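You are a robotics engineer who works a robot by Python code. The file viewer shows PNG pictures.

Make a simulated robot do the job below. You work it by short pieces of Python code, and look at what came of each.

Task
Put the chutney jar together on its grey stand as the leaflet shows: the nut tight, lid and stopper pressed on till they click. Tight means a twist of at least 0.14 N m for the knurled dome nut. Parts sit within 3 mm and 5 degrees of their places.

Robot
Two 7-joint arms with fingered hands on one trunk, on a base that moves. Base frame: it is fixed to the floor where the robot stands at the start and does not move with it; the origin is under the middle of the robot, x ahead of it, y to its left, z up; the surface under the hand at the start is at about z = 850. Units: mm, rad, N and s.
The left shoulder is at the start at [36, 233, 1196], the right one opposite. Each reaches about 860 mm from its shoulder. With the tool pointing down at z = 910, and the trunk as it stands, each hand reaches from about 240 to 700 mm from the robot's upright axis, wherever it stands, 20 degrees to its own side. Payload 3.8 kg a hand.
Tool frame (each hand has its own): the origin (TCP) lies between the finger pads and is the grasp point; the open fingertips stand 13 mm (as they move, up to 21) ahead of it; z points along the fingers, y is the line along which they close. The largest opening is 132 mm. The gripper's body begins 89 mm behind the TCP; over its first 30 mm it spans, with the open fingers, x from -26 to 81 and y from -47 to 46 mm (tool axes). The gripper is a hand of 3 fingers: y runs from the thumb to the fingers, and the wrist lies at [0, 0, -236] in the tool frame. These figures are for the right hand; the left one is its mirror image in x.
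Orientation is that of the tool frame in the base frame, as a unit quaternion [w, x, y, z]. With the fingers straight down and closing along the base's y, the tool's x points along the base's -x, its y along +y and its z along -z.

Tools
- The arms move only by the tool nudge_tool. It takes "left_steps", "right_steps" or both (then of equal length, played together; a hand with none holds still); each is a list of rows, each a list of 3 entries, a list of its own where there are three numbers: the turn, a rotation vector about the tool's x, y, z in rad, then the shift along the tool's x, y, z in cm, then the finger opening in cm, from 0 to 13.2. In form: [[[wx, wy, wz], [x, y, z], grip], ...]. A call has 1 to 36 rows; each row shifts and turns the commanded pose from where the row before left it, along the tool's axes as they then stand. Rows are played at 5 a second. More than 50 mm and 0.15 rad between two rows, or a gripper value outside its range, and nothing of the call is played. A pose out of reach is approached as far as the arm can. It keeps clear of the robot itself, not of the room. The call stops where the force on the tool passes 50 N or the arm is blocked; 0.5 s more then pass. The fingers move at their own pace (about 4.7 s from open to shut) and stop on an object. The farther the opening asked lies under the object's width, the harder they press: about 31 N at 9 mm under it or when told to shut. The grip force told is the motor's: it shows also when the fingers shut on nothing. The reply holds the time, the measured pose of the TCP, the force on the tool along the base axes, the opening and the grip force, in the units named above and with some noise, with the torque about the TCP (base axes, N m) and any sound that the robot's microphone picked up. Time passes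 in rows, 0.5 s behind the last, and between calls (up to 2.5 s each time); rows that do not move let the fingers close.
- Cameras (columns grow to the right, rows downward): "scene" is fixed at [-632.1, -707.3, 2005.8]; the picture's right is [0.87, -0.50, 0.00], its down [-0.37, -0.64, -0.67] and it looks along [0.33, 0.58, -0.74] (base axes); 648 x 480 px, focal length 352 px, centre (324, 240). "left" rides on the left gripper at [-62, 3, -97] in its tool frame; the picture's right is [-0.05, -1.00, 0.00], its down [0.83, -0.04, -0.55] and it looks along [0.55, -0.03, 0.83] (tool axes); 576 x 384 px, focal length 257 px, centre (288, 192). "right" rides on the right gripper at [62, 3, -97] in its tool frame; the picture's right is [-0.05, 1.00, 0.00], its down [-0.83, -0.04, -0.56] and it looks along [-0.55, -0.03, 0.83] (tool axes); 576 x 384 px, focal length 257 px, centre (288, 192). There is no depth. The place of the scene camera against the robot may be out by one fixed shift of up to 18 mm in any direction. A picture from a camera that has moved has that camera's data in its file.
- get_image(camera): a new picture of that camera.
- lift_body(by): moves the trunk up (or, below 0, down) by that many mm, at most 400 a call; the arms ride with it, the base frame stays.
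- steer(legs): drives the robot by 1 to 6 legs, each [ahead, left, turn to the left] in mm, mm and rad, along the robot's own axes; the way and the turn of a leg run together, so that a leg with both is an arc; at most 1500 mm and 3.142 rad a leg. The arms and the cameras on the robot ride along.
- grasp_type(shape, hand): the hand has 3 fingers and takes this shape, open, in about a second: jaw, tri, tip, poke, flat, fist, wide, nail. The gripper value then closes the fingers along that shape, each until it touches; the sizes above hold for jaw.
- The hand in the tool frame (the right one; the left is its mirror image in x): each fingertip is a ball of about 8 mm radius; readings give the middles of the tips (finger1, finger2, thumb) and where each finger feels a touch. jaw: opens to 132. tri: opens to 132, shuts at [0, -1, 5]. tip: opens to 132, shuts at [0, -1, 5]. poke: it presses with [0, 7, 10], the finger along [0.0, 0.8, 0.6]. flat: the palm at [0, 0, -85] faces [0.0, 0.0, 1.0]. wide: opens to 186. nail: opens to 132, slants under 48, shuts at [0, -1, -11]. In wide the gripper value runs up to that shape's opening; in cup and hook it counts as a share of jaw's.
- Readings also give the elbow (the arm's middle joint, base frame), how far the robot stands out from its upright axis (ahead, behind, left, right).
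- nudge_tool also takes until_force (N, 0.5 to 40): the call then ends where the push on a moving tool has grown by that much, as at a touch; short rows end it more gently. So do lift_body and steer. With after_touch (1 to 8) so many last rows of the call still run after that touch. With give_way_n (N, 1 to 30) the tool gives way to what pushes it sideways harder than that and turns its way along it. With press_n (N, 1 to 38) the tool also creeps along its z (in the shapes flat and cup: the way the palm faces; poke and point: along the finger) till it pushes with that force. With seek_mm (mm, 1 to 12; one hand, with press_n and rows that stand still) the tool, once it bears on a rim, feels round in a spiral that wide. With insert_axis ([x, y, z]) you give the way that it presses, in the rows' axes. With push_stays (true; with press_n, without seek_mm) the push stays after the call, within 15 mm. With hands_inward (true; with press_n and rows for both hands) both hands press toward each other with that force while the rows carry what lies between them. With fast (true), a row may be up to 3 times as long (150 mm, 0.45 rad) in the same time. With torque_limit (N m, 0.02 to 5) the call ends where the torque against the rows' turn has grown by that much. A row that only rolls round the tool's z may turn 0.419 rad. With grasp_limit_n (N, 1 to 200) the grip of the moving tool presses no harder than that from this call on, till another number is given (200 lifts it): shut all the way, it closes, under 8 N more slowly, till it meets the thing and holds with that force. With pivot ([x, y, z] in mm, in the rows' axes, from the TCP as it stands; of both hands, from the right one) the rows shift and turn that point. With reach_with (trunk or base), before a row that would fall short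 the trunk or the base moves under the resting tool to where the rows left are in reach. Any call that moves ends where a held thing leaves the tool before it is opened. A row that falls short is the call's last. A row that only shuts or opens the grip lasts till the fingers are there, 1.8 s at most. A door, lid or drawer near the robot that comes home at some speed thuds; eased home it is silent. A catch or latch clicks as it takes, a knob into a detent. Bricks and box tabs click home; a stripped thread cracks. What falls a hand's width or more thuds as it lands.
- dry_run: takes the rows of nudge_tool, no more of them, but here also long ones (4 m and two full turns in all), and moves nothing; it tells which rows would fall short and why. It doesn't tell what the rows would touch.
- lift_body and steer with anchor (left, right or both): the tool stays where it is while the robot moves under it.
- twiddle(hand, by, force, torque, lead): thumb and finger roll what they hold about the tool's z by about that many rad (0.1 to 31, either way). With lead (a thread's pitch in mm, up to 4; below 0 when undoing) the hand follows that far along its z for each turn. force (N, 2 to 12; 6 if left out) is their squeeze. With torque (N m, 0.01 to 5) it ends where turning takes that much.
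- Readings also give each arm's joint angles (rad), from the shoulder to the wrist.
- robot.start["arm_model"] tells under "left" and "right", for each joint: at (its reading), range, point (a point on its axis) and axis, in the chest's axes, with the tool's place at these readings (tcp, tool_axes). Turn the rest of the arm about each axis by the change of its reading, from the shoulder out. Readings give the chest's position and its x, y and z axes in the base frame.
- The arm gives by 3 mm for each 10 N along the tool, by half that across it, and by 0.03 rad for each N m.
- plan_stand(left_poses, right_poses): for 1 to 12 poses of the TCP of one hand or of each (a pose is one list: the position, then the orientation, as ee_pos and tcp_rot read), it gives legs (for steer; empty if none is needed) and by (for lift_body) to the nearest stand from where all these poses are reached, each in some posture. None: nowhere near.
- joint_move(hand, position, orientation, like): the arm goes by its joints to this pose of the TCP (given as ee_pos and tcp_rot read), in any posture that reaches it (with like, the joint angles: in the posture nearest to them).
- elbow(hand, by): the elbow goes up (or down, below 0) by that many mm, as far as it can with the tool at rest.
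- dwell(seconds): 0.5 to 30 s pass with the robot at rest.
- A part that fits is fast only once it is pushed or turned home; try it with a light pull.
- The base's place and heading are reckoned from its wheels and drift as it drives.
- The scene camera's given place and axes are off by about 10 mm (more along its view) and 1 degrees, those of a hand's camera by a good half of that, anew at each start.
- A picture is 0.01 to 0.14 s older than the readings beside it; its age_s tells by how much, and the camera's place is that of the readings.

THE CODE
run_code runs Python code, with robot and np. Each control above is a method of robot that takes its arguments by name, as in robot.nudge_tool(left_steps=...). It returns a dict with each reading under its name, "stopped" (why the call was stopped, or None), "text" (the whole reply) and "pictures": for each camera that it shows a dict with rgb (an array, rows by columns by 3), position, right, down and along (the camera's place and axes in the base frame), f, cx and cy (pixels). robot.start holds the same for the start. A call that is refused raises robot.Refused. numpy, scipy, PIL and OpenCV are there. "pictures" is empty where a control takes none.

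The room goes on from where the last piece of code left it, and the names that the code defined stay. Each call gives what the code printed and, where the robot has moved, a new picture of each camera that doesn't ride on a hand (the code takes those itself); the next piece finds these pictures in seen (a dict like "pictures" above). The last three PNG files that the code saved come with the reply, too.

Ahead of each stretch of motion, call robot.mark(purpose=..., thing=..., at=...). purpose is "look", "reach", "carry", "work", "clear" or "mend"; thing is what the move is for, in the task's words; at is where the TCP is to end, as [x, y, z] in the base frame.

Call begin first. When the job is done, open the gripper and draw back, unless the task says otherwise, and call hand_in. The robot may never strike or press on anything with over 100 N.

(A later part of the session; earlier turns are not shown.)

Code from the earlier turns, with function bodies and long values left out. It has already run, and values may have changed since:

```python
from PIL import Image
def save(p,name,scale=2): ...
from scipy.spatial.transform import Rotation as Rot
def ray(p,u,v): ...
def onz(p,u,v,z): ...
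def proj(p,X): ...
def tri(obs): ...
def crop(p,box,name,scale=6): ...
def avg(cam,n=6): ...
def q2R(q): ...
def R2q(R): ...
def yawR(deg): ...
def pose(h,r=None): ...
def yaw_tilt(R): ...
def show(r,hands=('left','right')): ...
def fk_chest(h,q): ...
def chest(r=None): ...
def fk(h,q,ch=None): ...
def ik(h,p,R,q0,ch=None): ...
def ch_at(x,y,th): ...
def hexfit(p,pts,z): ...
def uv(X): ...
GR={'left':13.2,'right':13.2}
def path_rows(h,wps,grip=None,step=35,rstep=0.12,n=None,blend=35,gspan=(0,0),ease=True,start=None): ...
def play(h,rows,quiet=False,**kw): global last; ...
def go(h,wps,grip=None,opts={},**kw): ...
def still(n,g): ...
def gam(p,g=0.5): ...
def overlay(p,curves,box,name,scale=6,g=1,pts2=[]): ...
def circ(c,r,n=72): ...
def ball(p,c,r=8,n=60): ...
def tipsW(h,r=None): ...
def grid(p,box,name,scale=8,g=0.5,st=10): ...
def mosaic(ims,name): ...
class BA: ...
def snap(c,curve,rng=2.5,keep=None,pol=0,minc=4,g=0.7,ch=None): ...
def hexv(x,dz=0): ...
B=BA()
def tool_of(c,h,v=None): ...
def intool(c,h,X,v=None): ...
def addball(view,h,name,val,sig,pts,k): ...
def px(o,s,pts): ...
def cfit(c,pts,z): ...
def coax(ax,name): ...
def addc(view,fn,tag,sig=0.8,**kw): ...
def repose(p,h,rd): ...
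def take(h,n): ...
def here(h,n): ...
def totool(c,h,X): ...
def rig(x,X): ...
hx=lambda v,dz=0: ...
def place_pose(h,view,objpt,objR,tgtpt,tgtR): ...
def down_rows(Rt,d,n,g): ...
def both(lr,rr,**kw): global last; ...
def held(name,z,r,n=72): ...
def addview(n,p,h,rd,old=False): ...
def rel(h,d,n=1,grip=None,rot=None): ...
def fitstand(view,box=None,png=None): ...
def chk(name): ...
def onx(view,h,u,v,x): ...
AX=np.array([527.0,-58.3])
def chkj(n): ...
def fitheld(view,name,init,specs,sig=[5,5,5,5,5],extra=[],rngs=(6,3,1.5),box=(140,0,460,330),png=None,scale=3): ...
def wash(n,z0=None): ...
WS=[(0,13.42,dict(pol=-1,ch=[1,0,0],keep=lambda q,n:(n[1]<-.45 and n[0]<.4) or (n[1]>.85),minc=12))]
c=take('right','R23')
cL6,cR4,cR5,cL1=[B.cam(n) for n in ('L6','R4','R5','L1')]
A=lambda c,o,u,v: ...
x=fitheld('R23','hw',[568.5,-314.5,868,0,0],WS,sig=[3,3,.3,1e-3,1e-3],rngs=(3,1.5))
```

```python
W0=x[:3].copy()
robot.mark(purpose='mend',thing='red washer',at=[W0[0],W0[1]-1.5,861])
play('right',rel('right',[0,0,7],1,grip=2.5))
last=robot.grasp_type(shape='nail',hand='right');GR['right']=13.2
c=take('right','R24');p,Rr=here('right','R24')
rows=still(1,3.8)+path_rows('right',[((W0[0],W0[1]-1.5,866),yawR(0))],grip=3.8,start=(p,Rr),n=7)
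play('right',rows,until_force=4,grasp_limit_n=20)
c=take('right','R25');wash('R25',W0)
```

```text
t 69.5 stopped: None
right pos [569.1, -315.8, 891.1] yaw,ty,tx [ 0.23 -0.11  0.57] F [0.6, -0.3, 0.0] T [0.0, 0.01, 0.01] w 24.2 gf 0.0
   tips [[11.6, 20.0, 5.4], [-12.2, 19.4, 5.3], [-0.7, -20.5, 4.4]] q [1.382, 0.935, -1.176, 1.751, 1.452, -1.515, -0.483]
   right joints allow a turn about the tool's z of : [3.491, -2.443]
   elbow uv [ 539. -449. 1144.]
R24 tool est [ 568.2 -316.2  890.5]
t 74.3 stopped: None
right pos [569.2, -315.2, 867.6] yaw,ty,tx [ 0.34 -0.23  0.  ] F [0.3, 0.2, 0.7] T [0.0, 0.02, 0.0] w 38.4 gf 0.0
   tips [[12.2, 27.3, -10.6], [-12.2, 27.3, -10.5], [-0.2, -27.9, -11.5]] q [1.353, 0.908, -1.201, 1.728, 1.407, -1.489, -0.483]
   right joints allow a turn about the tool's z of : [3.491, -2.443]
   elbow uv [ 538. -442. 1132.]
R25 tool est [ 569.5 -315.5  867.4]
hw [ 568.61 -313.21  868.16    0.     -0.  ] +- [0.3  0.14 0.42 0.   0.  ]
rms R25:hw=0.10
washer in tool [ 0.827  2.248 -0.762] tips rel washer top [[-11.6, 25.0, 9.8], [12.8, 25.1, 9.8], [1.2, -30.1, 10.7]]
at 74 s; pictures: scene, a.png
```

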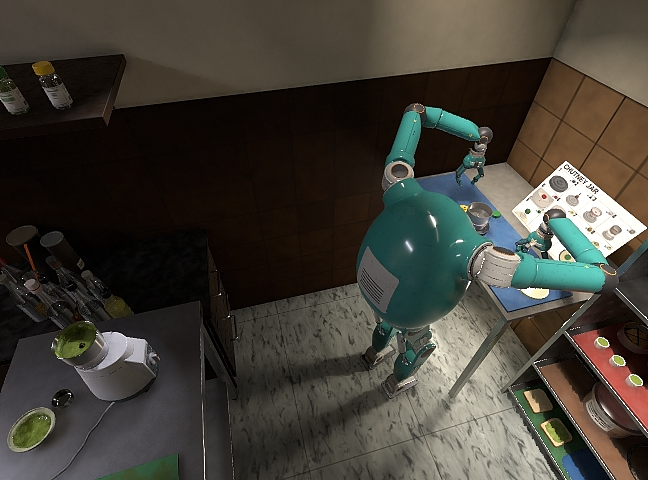

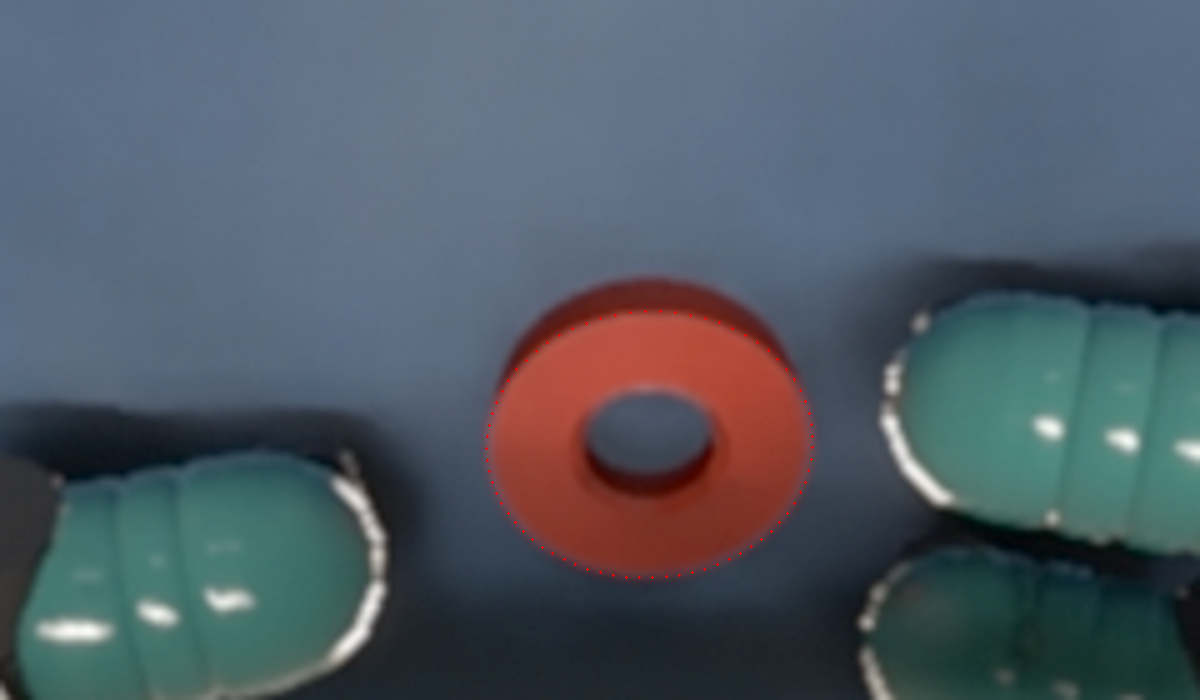

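```python
play('right',rel('right',[-0.8,0.6,-3],2)+still(3,3.8),press_n=3)
play('right',still(3,0.0),grasp_limit_n=5,press_n=3)
c=take('right','R26');overlay(c,[circ(B.v['hw'][:3],13.4,24)],(170,130,410,290),'b.png',5,.7)
play('right',rel('right',[0,0,16],2))
c=take('right','R27');overlay(c,[circ(B.v['hw'][:3],13.4,24),circ(B.v['hw'][:3]+[0,0,15],13.4,24)],(170,130,410,290),'a.png',5,.7)
```

```text
t 75.7 stopped: None
right pos [568.1, -315.2, 858.9] yaw,ty,tx [ 0.34 -0.34  0.  ] F [-0.3, 0.3, 2.1] T [-0.01, 0.0, 0.0] w 38.4 gf 0.1
   tips [[12.2, 27.3, -10.6], [-11.8, 25.9, -11.1], [-0.2, -27.9, -11.5]] q [1.34, 0.902, -1.206, 1.728, 1.393, -1.477, -0.482]
   left_mean force : [-0.05, -0.03, 0.04]
   right_mean force : [0.04, -0.21, 0.81]
   right_touch : [[14.2, 21.7, -3.2], [-9.1, 22.4, -2.7], [0.5, -28.4, -2.7]]
   right joints allow a turn about the tool's z of : [3.491, -2.443]
   elbow uv [ 539. -440. 1128.]
t 77.7 stopped: None
right pos [568.6, -314.7, 858.8] yaw,ty,tx [ 0.34 -0.34  0.  ] F [-0.1, 0.4, 3.2] T [0.01, 0.01, 0.0] w 16.5 gf 4.7
   tips [[12.6, 15.1, -10.9], [-11.9, 14.7, -11.1], [1.0, -20.0, -12.6]] q [1.34, 0.901, -1.206, 1.724, 1.393, -1.477, -0.482]
   left_mean force : [-0.36, -0.11, -0.01]
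   right_mean force : [0.15, -0.9, 3.19]
   right_touch : [[8.1, 11.0, -4.4], [-8.4, 10.2, -5.2], [-1.2, -12.4, -8.2]]
   right joints allow a turn about the tool's z of : [3.491, -2.443]
   elbow uv [ 539. -439. 1129.]
R26 tool est [ 568.5 -314.4  859.2]
t 78.5 stopped: None
right pos [569.6, -313.6, 873.5] yaw,ty,tx [ 0.34 -0.34  0.  ] F [0.0, -0.2, 0.7] T [-0.02, -0.01, -0.04] w 16.1 gf 4.4
   tips [[12.6, 15.1, -10.9], [-12.5, 15.2, -11.2], [-0.4, -19.5, -11.9]] q [1.361, 0.909, -1.192, 1.737, 1.414, -1.503, -0.476]
   right_touch : [[7.2, 10.6, -5.4], [-7.5, 9.6, -4.9], [-0.9, -13.4, -8.8]]
   right joints allow a turn about the tool's z of : [3.491, -2.443]
   elbow uv [ 539. -441. 1138.]
R27 tool est [ 569.4 -313.6  873.8]
at 78 s; pictures: scene, b.png, a.png
```

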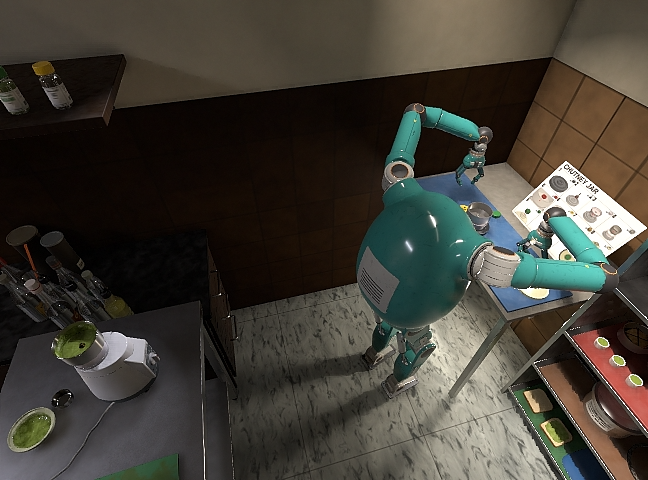

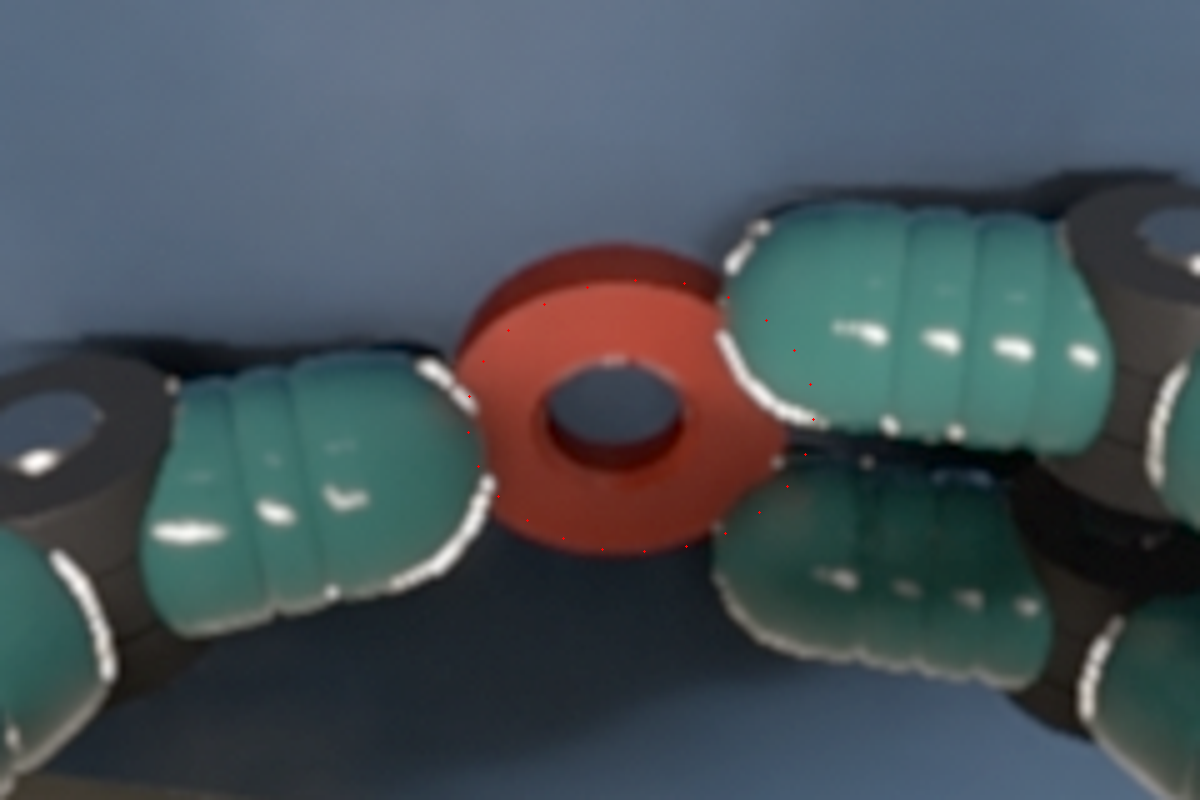

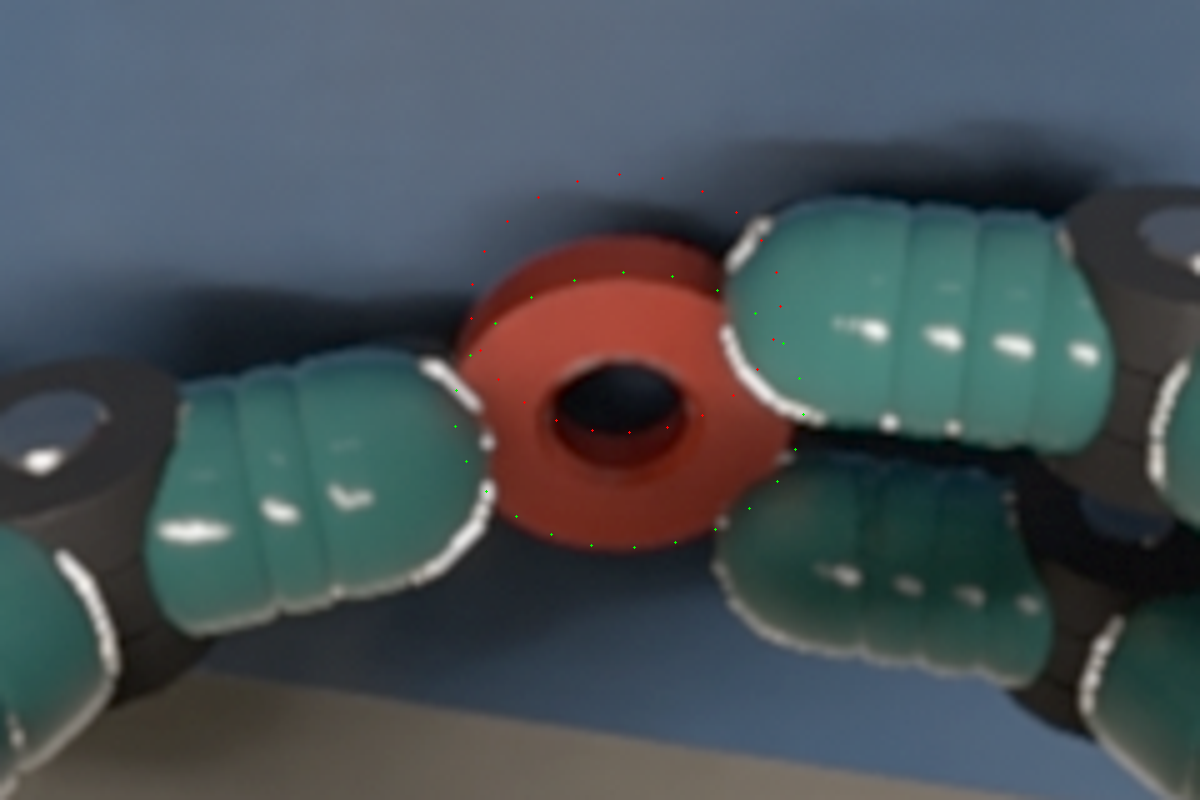

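```python
c=B.cam('R27');o=tool_of(c,'right')[0]
WS2=WS+[(-5.8,13.42,dict(pol=-1,ch=[1,0,-1],keep=lambda q,n:(n[1]<-.7 and n[0]<.3),minc=8))]
x26=fitheld('R26','hw',[568.6,-314.2,868,0,0],WS2,sig=[3,3,2,5,5],rngs=(2.5,1.5));print(x26[:3]-tool_of(B.cam('R26'),'right')[0])
x=fitheld('R27','hw',np.r_[o+[0,0.5,8.7],0,0],WS2,sig=[3,3,2,5,5],rngs=(2.5,1.5),png='a.png',box=(0,100,576,384),scale=2);print(x[:3]-o)
print(onx('R27','right',170+40/5,130+428/5,9),onx('R27','right',170+1200/5,130+232/5,20))
```

```text
hw [ 570.24 -315.25  866.34    0.65   -2.02] +- [0.46 0.13 0.64 0.97 0.81]
rms R26:hw=0.14 R26:hw=0.20
[ 1.725 -0.802  7.167]
hw [ 568.86 -313.66  883.43   -0.      1.05] +- [0.46 0.13 0.64 0.92 0.76]
rms R27:hw=0.24 R27:hw=0.49
[-0.559 -0.088  9.657]
[  9.  -40.1 -18.1] [ 20.   36.8 -17.1]
at 78 s; pictures: a.png
```

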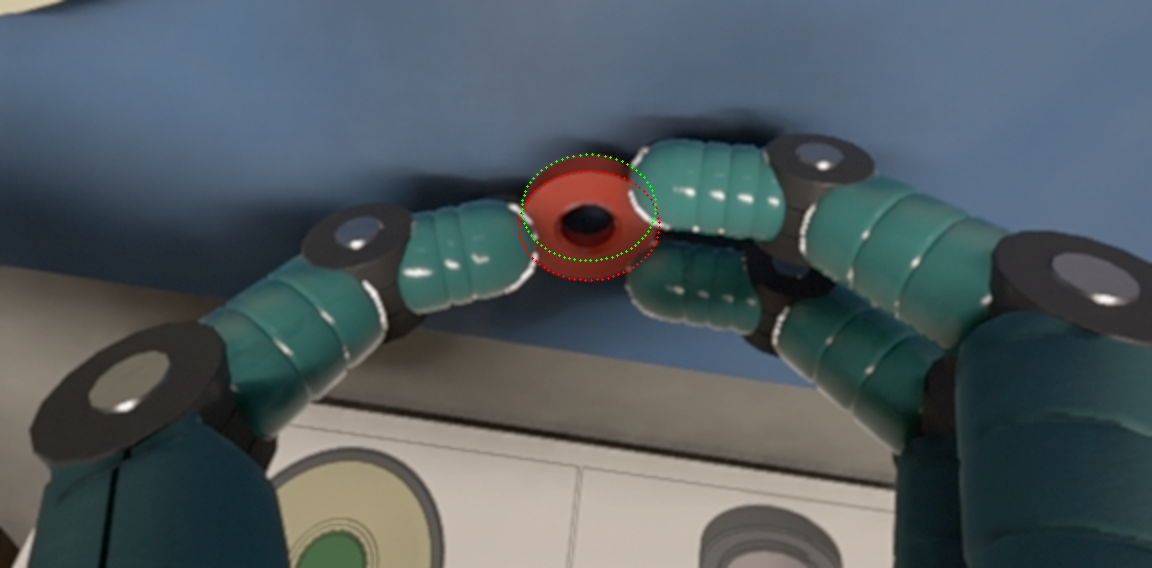

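```python
BL=np.array([441.3,-158.6,870.2])
robot.mark(purpose='carry',thing='red washer (to the block, for a regrip)',at=[BL[0],BL[1],867])
p,Rr=here('right','R27')
go('right',[((p[0]-25,p[1]+30,895),None),((BL[0]+20,BL[1]-25,895),yawR(25)),((BL[0],BL[1],886),None)],start=(p,Rr),step=25)
c=take('right','R28')
def sq(cn,hw=5.6,a=-15): return cn+Rot.from_euler('z',a,degrees=True).apply(np.array([[1,1,0],[1,-1,0],[-1,-1,0],[-1,1,0]])*hw)
o=tool_of(c,'right')[0]
x=fitheld('R28','hw',np.r_[o+[0,0,9],0,0],WS,sig=[3,3,.3,1e-3,1e-3],rngs=(2.5,1.5));print(x[:3]-o)
overlay(c,[sq(BL),circ(x[:3],13.4,24),circ(np.r_[AX,882.7],63.3),circ(np.r_[AX,920.3],53.55)],(170,30,576,300),'a.png',3,.7)
cl=take('left','L23');overlay(cl,[sq(BL),circ(x[:3],13.4,24)],(200,240,340,360),'b.png',7,.7)
```

```text
t 81.1 stopped: None
right pos [441.0, -159.8, 887.4] yaw,ty,tx [24.6   0.22 -0.05] F [-0.1, -0.3, 0.1] T [-0.01, -0.01, -0.01] w 16.1 gf 5.5
   tips [[12.6, 15.1, -10.9], [-12.5, 15.2, -11.2], [-0.4, -19.5, -11.9]] q [1.461, 0.569, -1.253, 1.979, 1.375, -1.6, -0.318]
   right_touch : [[7.7, 9.8, -4.6], [-6.6, 10.0, -4.7], [-1.3, -12.5, -9.1]]
   right joints allow a turn about the tool's z of : [3.316, -2.618]
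   elbow uv [ 549. -330. 1119.]
R28 tool est [ 440.7 -160.2  887.1]
hw [ 440.94 -160.27  896.09   -0.      0.  ] +- [0.32 0.26 0.3  0.   0.  ]
rms R28:hw=0.12
[ 0.23  -0.099  9.002]
L23 tool est [598.   98.8 985.2]
at 81 s; pictures: scene, a.png, b.png
```

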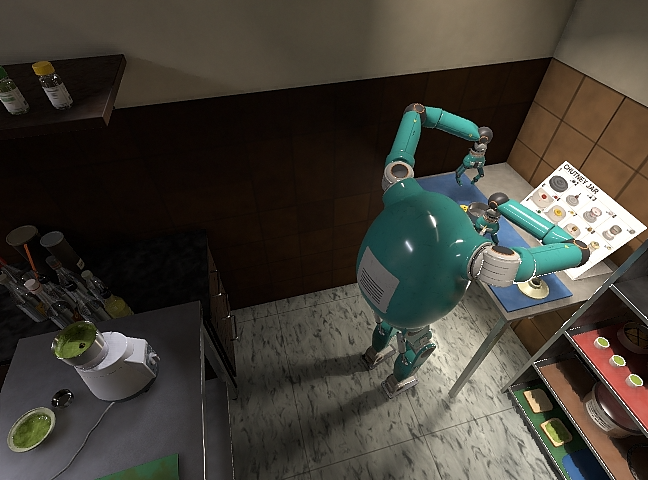

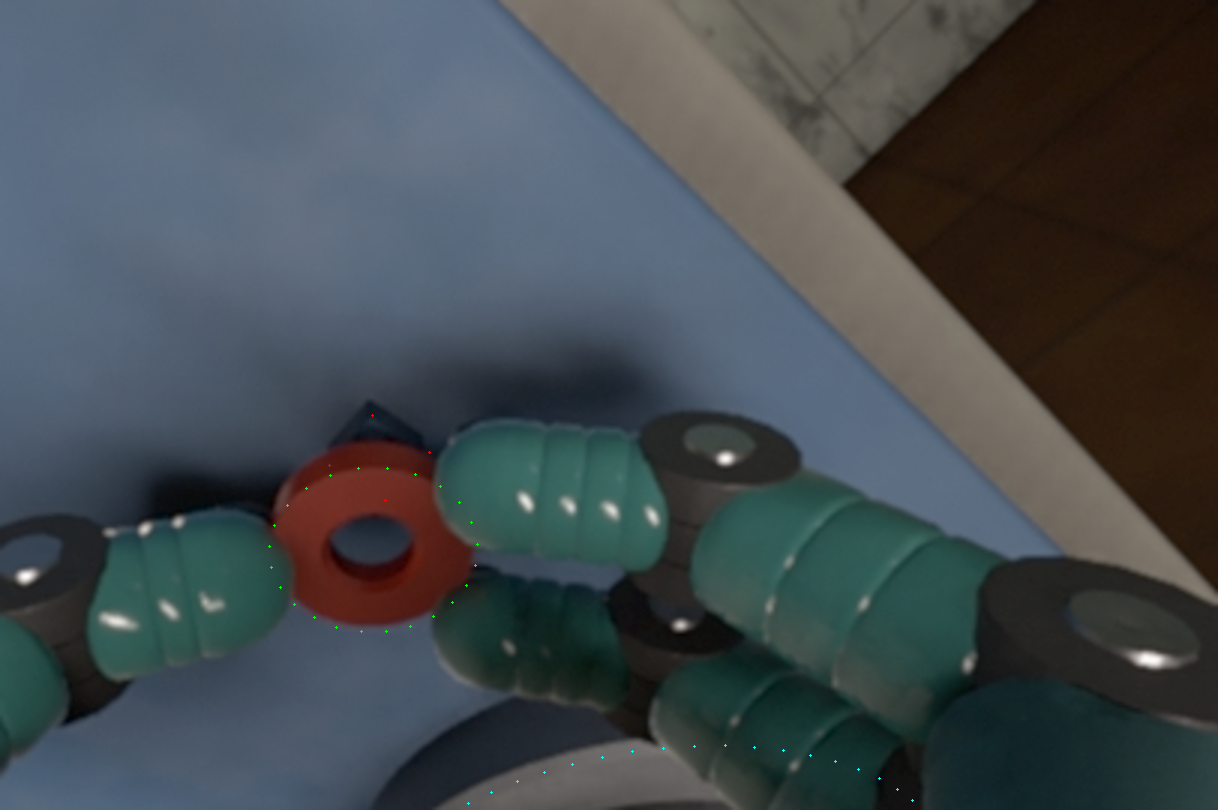

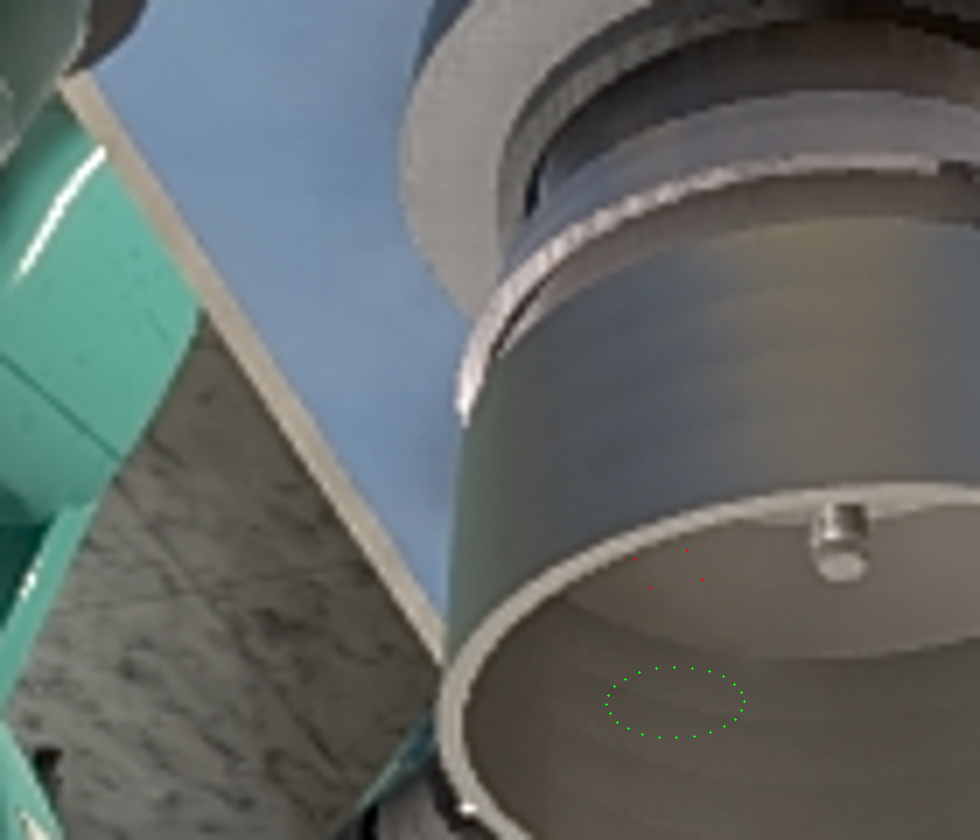

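```python
c=B.cam('R28');o=tool_of(c,'right')[0]
x=fitheld('R28','hw',np.r_[o+[0,0,8.7],-2,4],WS2,sig=[3,3,.3,8,8],rngs=(3.5,2,1.5));print(x[:3]-o)
overlay(c,[sq(BL),sq(BL-[0,0,8]),held('hw',0,13.42)(B.v,c),held('hw',-5.8,13.42)(B.v,c)],(245,150,345,250),'a.png',9,.6)
```

```text
hw [ 440.32 -159.78  895.78    2.95    5.5 ] +- [0.28 0.25 0.3  2.84 2.94]
rms R28:hw=0.16 R28:hw=0.26
[-0.381  0.393  8.695]
at 81 s; pictures: a.png
```

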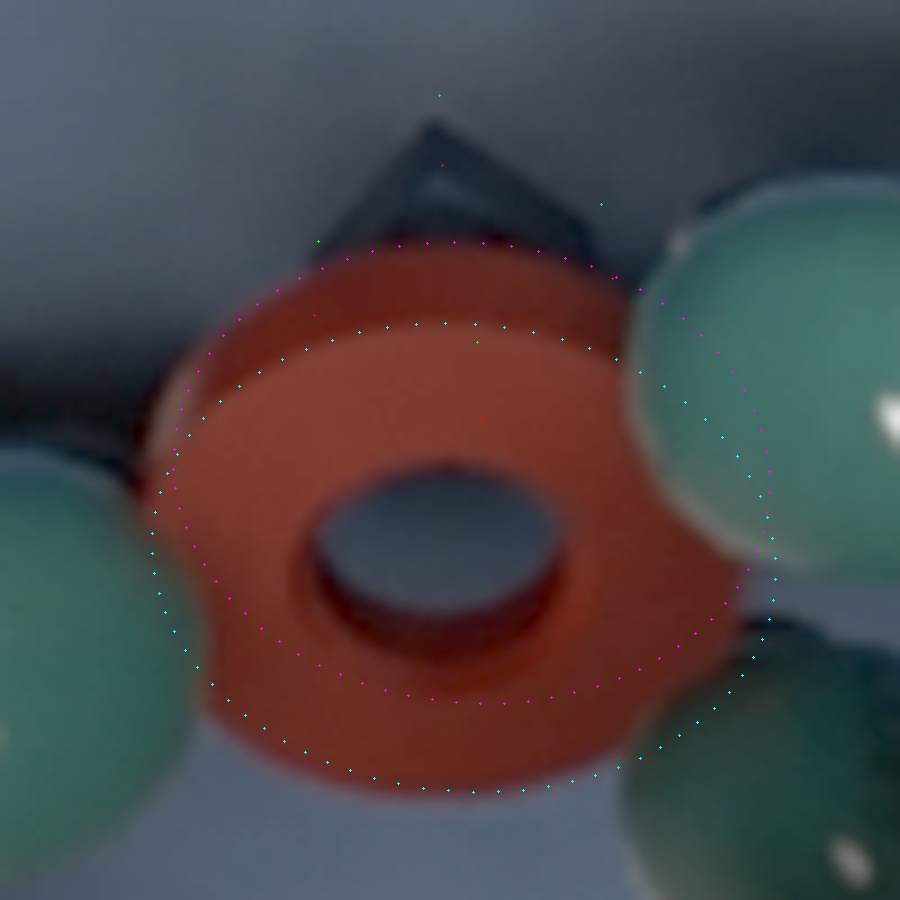

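```python
play('right',rel('right',[2.0,2.0,-12],3)+rel('right',[0,0,-12],9),until_force=1.5)
c=take('right','R29');o=tool_of(c,'right')[0]
overlay(c,[sq(BL),circ(o+[0,0,8.7],13.4,24),circ(np.r_[AX,879],65.3),circ(np.r_[AX,862.3],65.3)],(200,150,440,320),'a.png',5,.6)
overlay(B.cam('R28'),[sq(BL),sq(BL),circ(np.r_[AX,879],65.3),circ(np.r_[AX,862.3],65.3)],(200,150,440,320),'b.png',5,.6)
```

```text
t 83.6 stopped: stopped in row 10 (right hand): the force on the tool changed by as much as was asked; the commanded pose now lies on the row's line, as far along as the tool got
right pos [443.3, -157.4, 868.0] yaw,ty,tx [24.6   0.22 -0.05] F [0.0, 0.4, 2.1] T [-0.02, 0.0, 0.02] w 15.8 gf 4.8
   tips [[11.9, 14.3, -11.4], [-12.4, 14.3, -11.5], [-0.1, -20.0, -11.1]] q [1.435, 0.553, -1.279, 1.951, 1.337, -1.578, -0.333]
   right_touch : [[7.0, 9.2, -4.3], [-6.7, 9.4, -4.4], [-0.9, -13.4, -7.6]]
   right joints allow a turn about the tool's z of : [3.491, -2.618]
   stopped in row 10 (right hand) : the force on the tool changed by as much as was asked; the commanded pose now lies on the row's line, as far along as the tool got
   elbow uv [ 547. -326. 1108.]
R29 tool est [ 442.7 -157.5  868.1]
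at 84 s; pictures: scene, a.png, b.png
```

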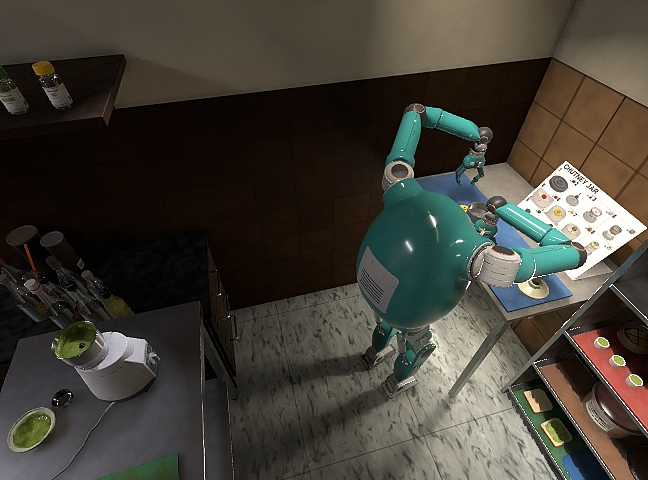

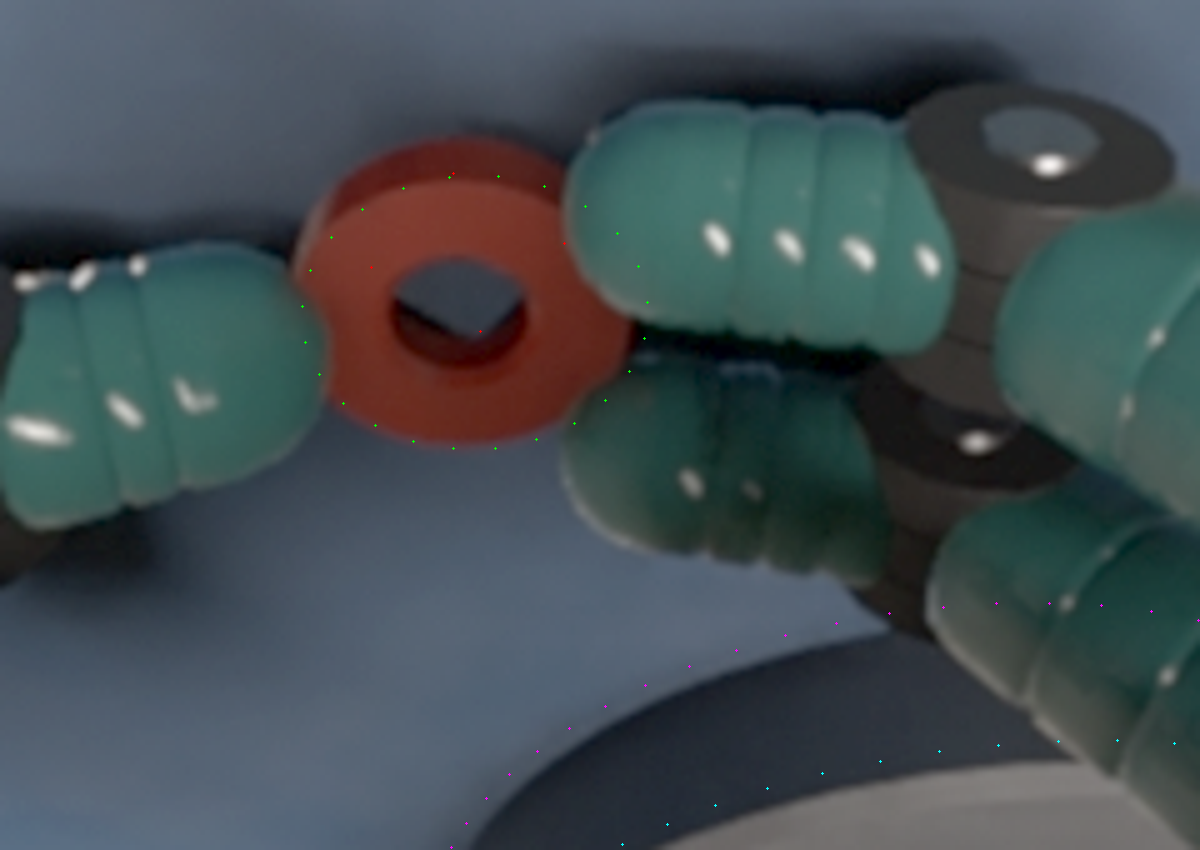

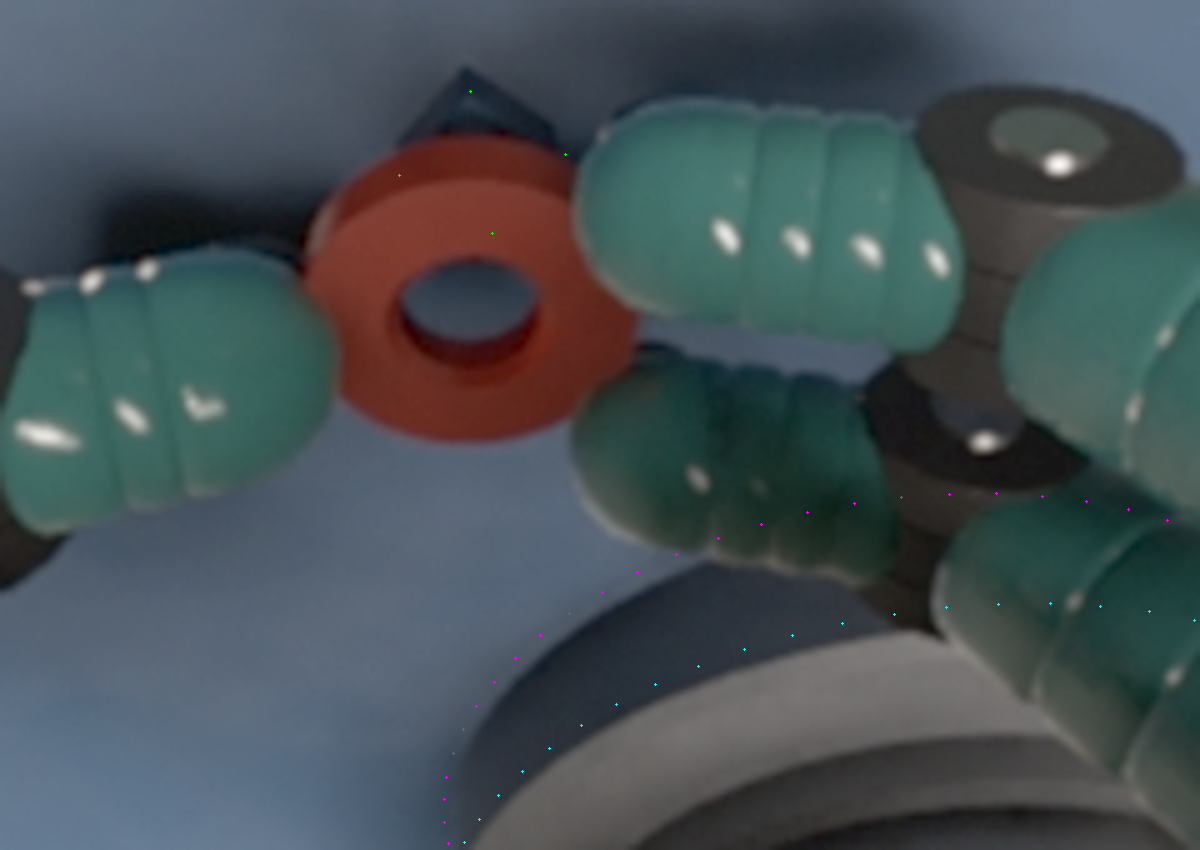

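```python
c=B.cam('R29')
f=lambda u,v,z:totool(c,'right',onz(c,200+u/5,150+v/5,z)).round(1)
print('hole near top',f(457,257,876.1),'far bottom',f(457,341,871.8),'far top',f(458,367,876.1),'L',f(392,312,876.1),'R',f(527,310,876.1))
print('corner',f(470,342,871),f(395,296,871),f(524,297,871))
print('outer near top',f(460,180,876.8),'far top',f(460,444,876.8),'near bottom',f(460,137,871))
grid(c,(270,190,315,235),'a.png',20,.6)
```

```text
hole near top [ 5.9 -1.1 -8. ] far bottom [-5.7 -1.6 -3.8] far top [-4.9 -1.5 -8.1] L [ 0.9 -6.4 -8. ] R [ 0.5  4.1 -8. ]
corner [-6.5 -0.5 -3. ] [-1.4 -6.5 -3. ] [-2.1  4.1 -2.9]
outer near top [13.1 -0.5 -8.7] far top [-12.6  -1.7  -8.8] near bottom [13.3 -0.5 -2.9]
at 84 s; pictures: a.png
```

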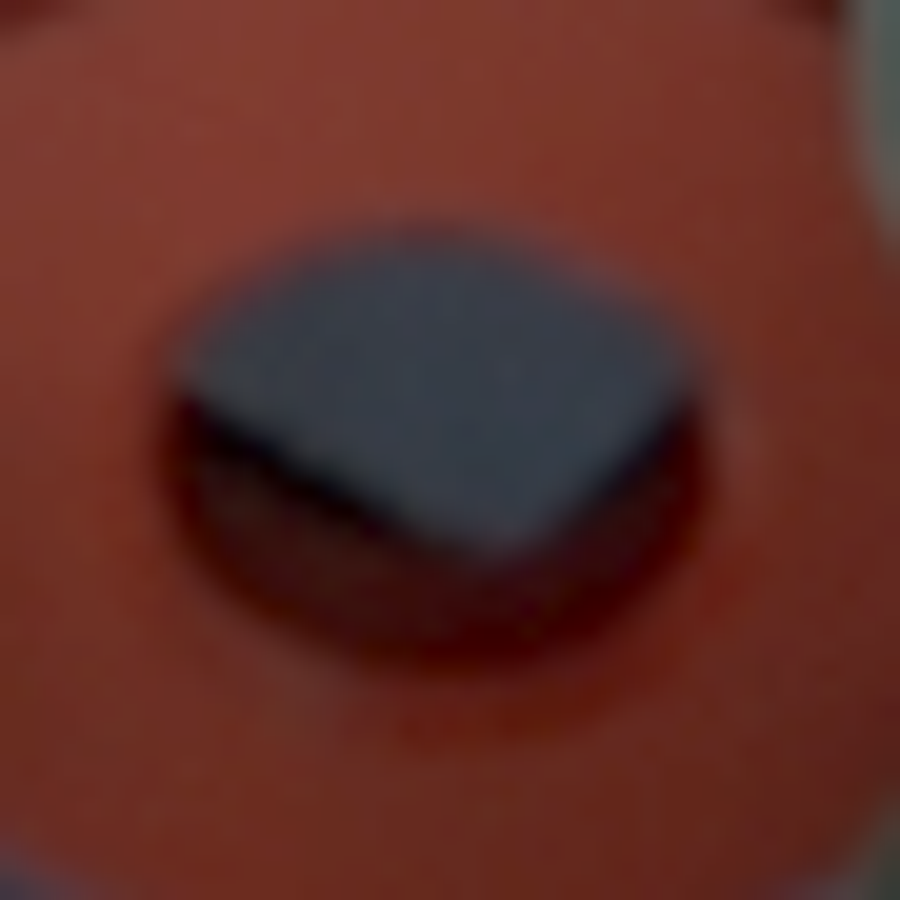

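```python
robot.mark(purpose='reach',thing='red washer (regrip with the slim tip pinch)',at=[443,-159,878])
play('right',still(1,3.0)+rel('right',[0,0,34],3,grip=4.0))
c=take('right','R30');x=fitheld('R30','hw',[443,-158.5,876.3,0,0],WS2,sig=[3,3,1,8,8],rngs=(3,2,1.5),png='a.png',box=(200,90,440,260),scale=4)
last=robot.grasp_type(shape='tip',hand='right');GR['right']=13.2;show(last,('right',))
c=take('right','R31');x=fitheld('R31','hw',np.r_[x[:3],0,0],WS2,sig=[3,3,1,8,8],rngs=(3,2,1.5),png='b.png',box=(0,0,576,384),scale=2)
```

```text
t 85.7 stopped: None
right pos [442.7, -157.9, 901.8] yaw,ty,tx [24.6   0.14  0.09] F [-0.5, -0.9, 0.1] T [0.02, 0.03, 0.02] w 38.0 gf 0.0
   tips [[12.1, 27.5, -10.9], [-12.5, 27.4, -11.3], [-0.1, -29.0, -11.2]] q [1.484, 0.571, -1.225, 1.976, 1.408, -1.623, -0.318]
   right joints allow a turn about the tool's z of : [3.316, -2.618]
   elbow uv [ 551. -325. 1130.]
R30 tool est [ 442.5 -157.6  902.1]
hw [ 443.54 -158.16  874.38    2.79   -0.73] +- [0.34 0.18 0.72 1.92 1.27]
rms R30:hw=0.28 R30:hw=0.37
t 86.6 stopped: None
right pos [442.6, -157.8, 901.5] yaw,ty,tx [24.6   0.22 -0.05] F [-0.6, -0.2, 0.2] T [0.01, 0.0, 0.0] w 127.2 gf 0.0
   tips [[12.1, 71.2, 6.7], [-12.3, 70.4, 5.4], [0.2, -75.2, 3.5]] q [1.484, 0.569, -1.225, 1.976, 1.408, -1.623, -0.318]
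R31 tool est [ 442.2 -157.4  901.8]
hw [ 443.97 -157.99  873.1     1.95   -1.93] +- [0.33 0.17 0.7  1.81 1.29]
rms R31:hw=0.19 R31:hw=0.28
at 87 s; pictures: scene, a.png, b.png
```

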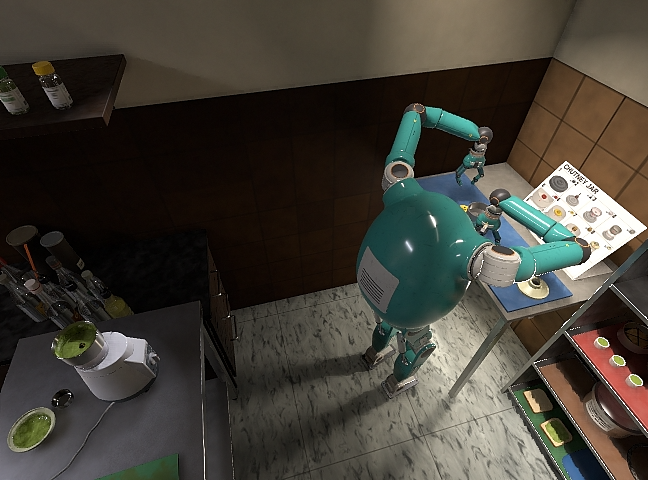

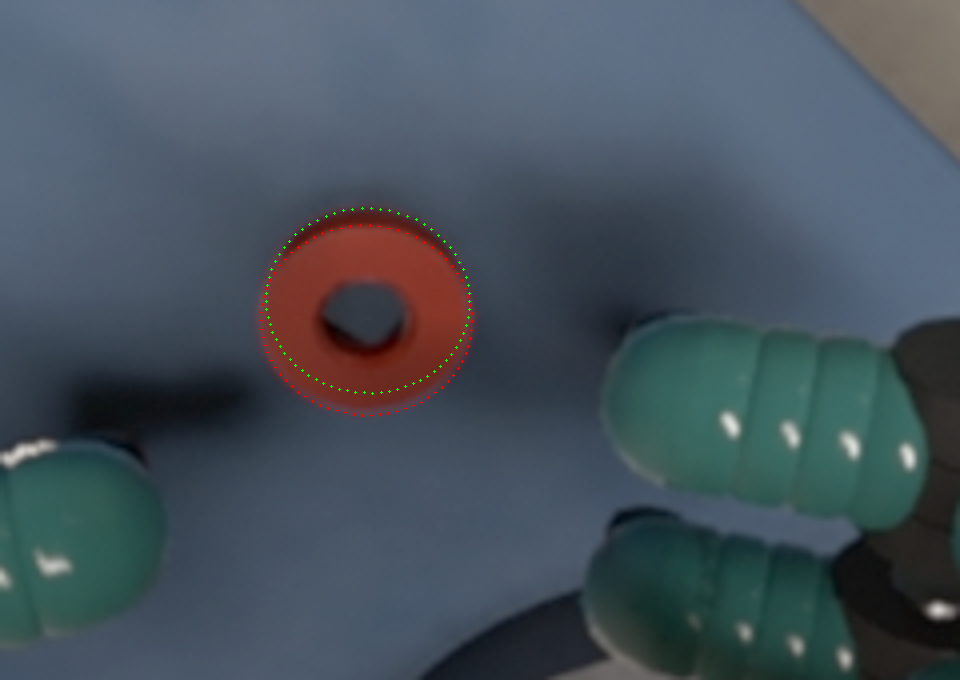

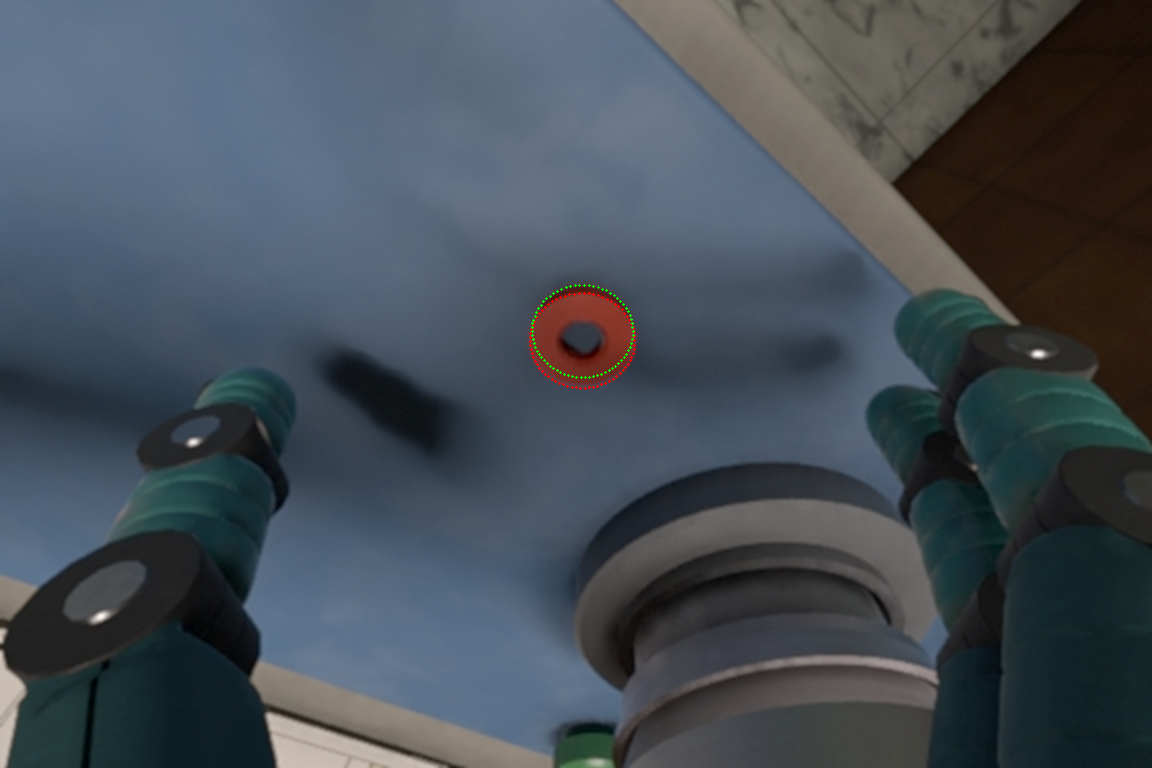

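```python
p,Rr=here('right','R31')
rows=still(1,3.2)+path_rows('right',[((443.2,-159.8,877.3),yawR(25))],grip=3.2,start=(p,Rr),n=7)
play('right',rows,until_force=3,grasp_limit_n=20)
c=take('right','R32');wash('R32',[442.7,-158.7,876])
```

```text
t 90.3 stopped: None
right pos [443.5, -161.0, 877.0] yaw,ty,tx [25.18  0.22 -0.05] F [0.8, 0.3, -0.3] T [-0.01, 0.0, -0.02] w 32.1 gf 0.0
   tips [[11.8, 24.4, 5.1], [-11.9, 23.8, 4.6], [0.0, -24.7, 4.2]] q [1.443, 0.567, -1.262, 1.963, 1.356, -1.59, -0.344]
   right joints allow a turn about the tool's z of : [3.491, -2.618]
   elbow uv [ 550. -328. 1112.]
R32 tool est [ 443.7 -160.9  876.7]
hw [ 443.29 -158.89  875.27    0.      0.  ] +- [0.53 0.18 0.86 0.   0.  ]
rms R32:hw=0.11
washer in tool [-0.522  2.029  1.396] tips rel washer top [[-20.7, 15.0, -3.6], [1.0, 24.5, -3.2], [10.9, -24.4, -2.8]]
at 90 s; pictures: scene, a.png
```

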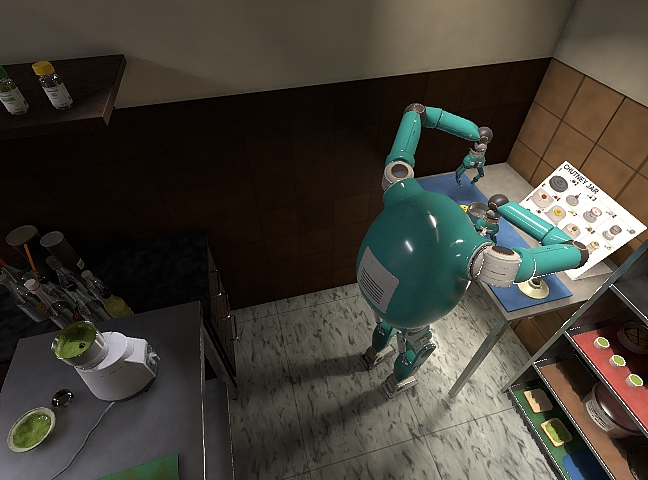

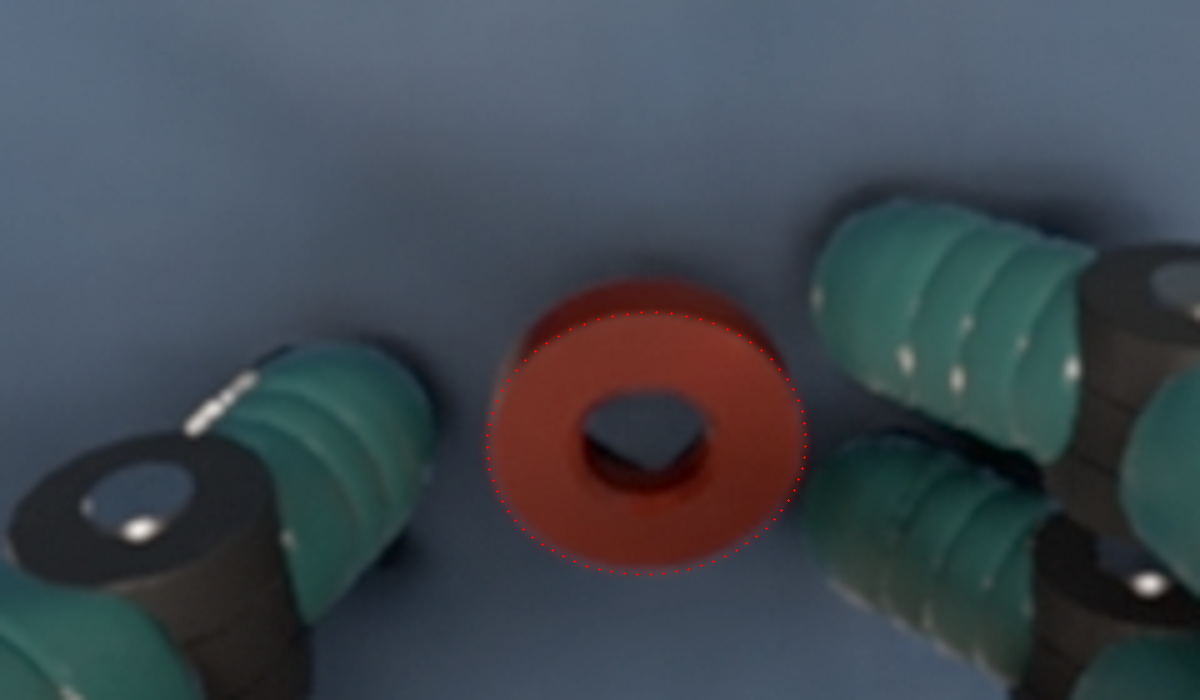

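```python
play('right',still(2,1.0),grasp_limit_n=5)
c=take('right','R33');wash('R33',[443.3,-159.2,875.3]);Image.open('a.png').save('b.png')
if last.get('right_touch') and all(t is not None for t in last['right_touch']):
    robot.mark(purpose='carry',thing='red washer',at=[AX[0],AX[1],947])
    p,Rr=here('right','R33');t=AX-yawR(25).apply([0,1.3,0])[:2]
    go('right',[((p[0],p[1],1000),None),((t[0]-10,t[1]-12,998),None),((t[0],t[1],985),yawR(25))],start=(p,Rr),step=25)
    c=take('right','R34');o=tool_of(c,'right')[0]
    x=fitheld('R34','hw',np.r_[intool(c,'right',[0,1.3,1.4]),0,0],WS2,sig=[3,3,.5,8,8],rngs=(3,2,1.5))
    overlay(c,[held('hw',0,13.42)(B.v,c),circ(np.r_[AX,965.8],52.55),circ(np.r_[AX,965.8],49.56),circ(np.r_[AX,944.3],2.8,10)],(0,0,576,384),'a.png',2,.7)
```

```text
t 91.6 stopped: None
right pos [443.5, -159.6, 876.7] yaw,ty,tx [25.18  0.22 -0.05] F [-0.2, 0.2, 0.7] T [0.01, 0.01, 0.0] w 19.2 gf 5.8
   tips [[11.5, 18.0, 5.7], [-11.6, 16.8, 4.8], [0.6, -16.6, 3.0]] q [1.445, 0.565, -1.262, 1.96, 1.358, -1.592, -0.344]
   left_mean force : [0.17, -0.02, 0.26]
   right_mean force : [-0.02, -0.2, 0.1]
   right_touch : [[7.8, 11.2, 5.4], [-6.5, 12.1, 4.8], [-1.1, -10.0, 4.8]]
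   right joints allow a turn about the tool's z of : [3.491, -2.618]
   elbow uv [ 551. -327. 1112.]
R33 tool est [ 443.6 -159.8  877.3]
hw [ 442.35 -157.65  876.9    -0.     -0.  ] +- [0.53 0.19 0.87 0.   0.  ]
rms R33:hw=0.33
washer in tool [0.207 2.434 0.413] tips rel washer top [[-16.9, 9.3, -5.2], [4.6, 18.0, -4.4], [7.7, -17.4, -2.6]]
t 94.9 stopped: None
right pos [527.5, -59.9, 986.9] yaw,ty,tx [25.18 -0.11  0.02] F [-0.3, -0.6, -1.2] T [0.01, 0.04, -0.01] w 19.2 gf 4.8
   tips [[11.5, 18.0, 5.7], [-11.6, 16.8, 4.8], [-0.7, -17.6, 2.2]] q [1.733, 0.297, -1.14, 1.388, 1.518, -1.698, -0.579]
   right_touch : [[8.4, 11.8, 5.6], [-7.0, 12.5, 4.6], [-1.3, -10.3, 4.0]]
   right joints allow a turn about the tool's z of : [3.665, -2.269]
   elbow uv [ 530. -219. 1184.]
R34 tool est [527.4 -59.6 986.5]
hw [526.71 -57.17 985.07  -0.21  -2.32] +- [0.3  0.18 0.5  2.33 2.05]
rms R34:hw=0.09 R34:hw=0.19
at 95 s; pictures: scene, b.png, a.png
```

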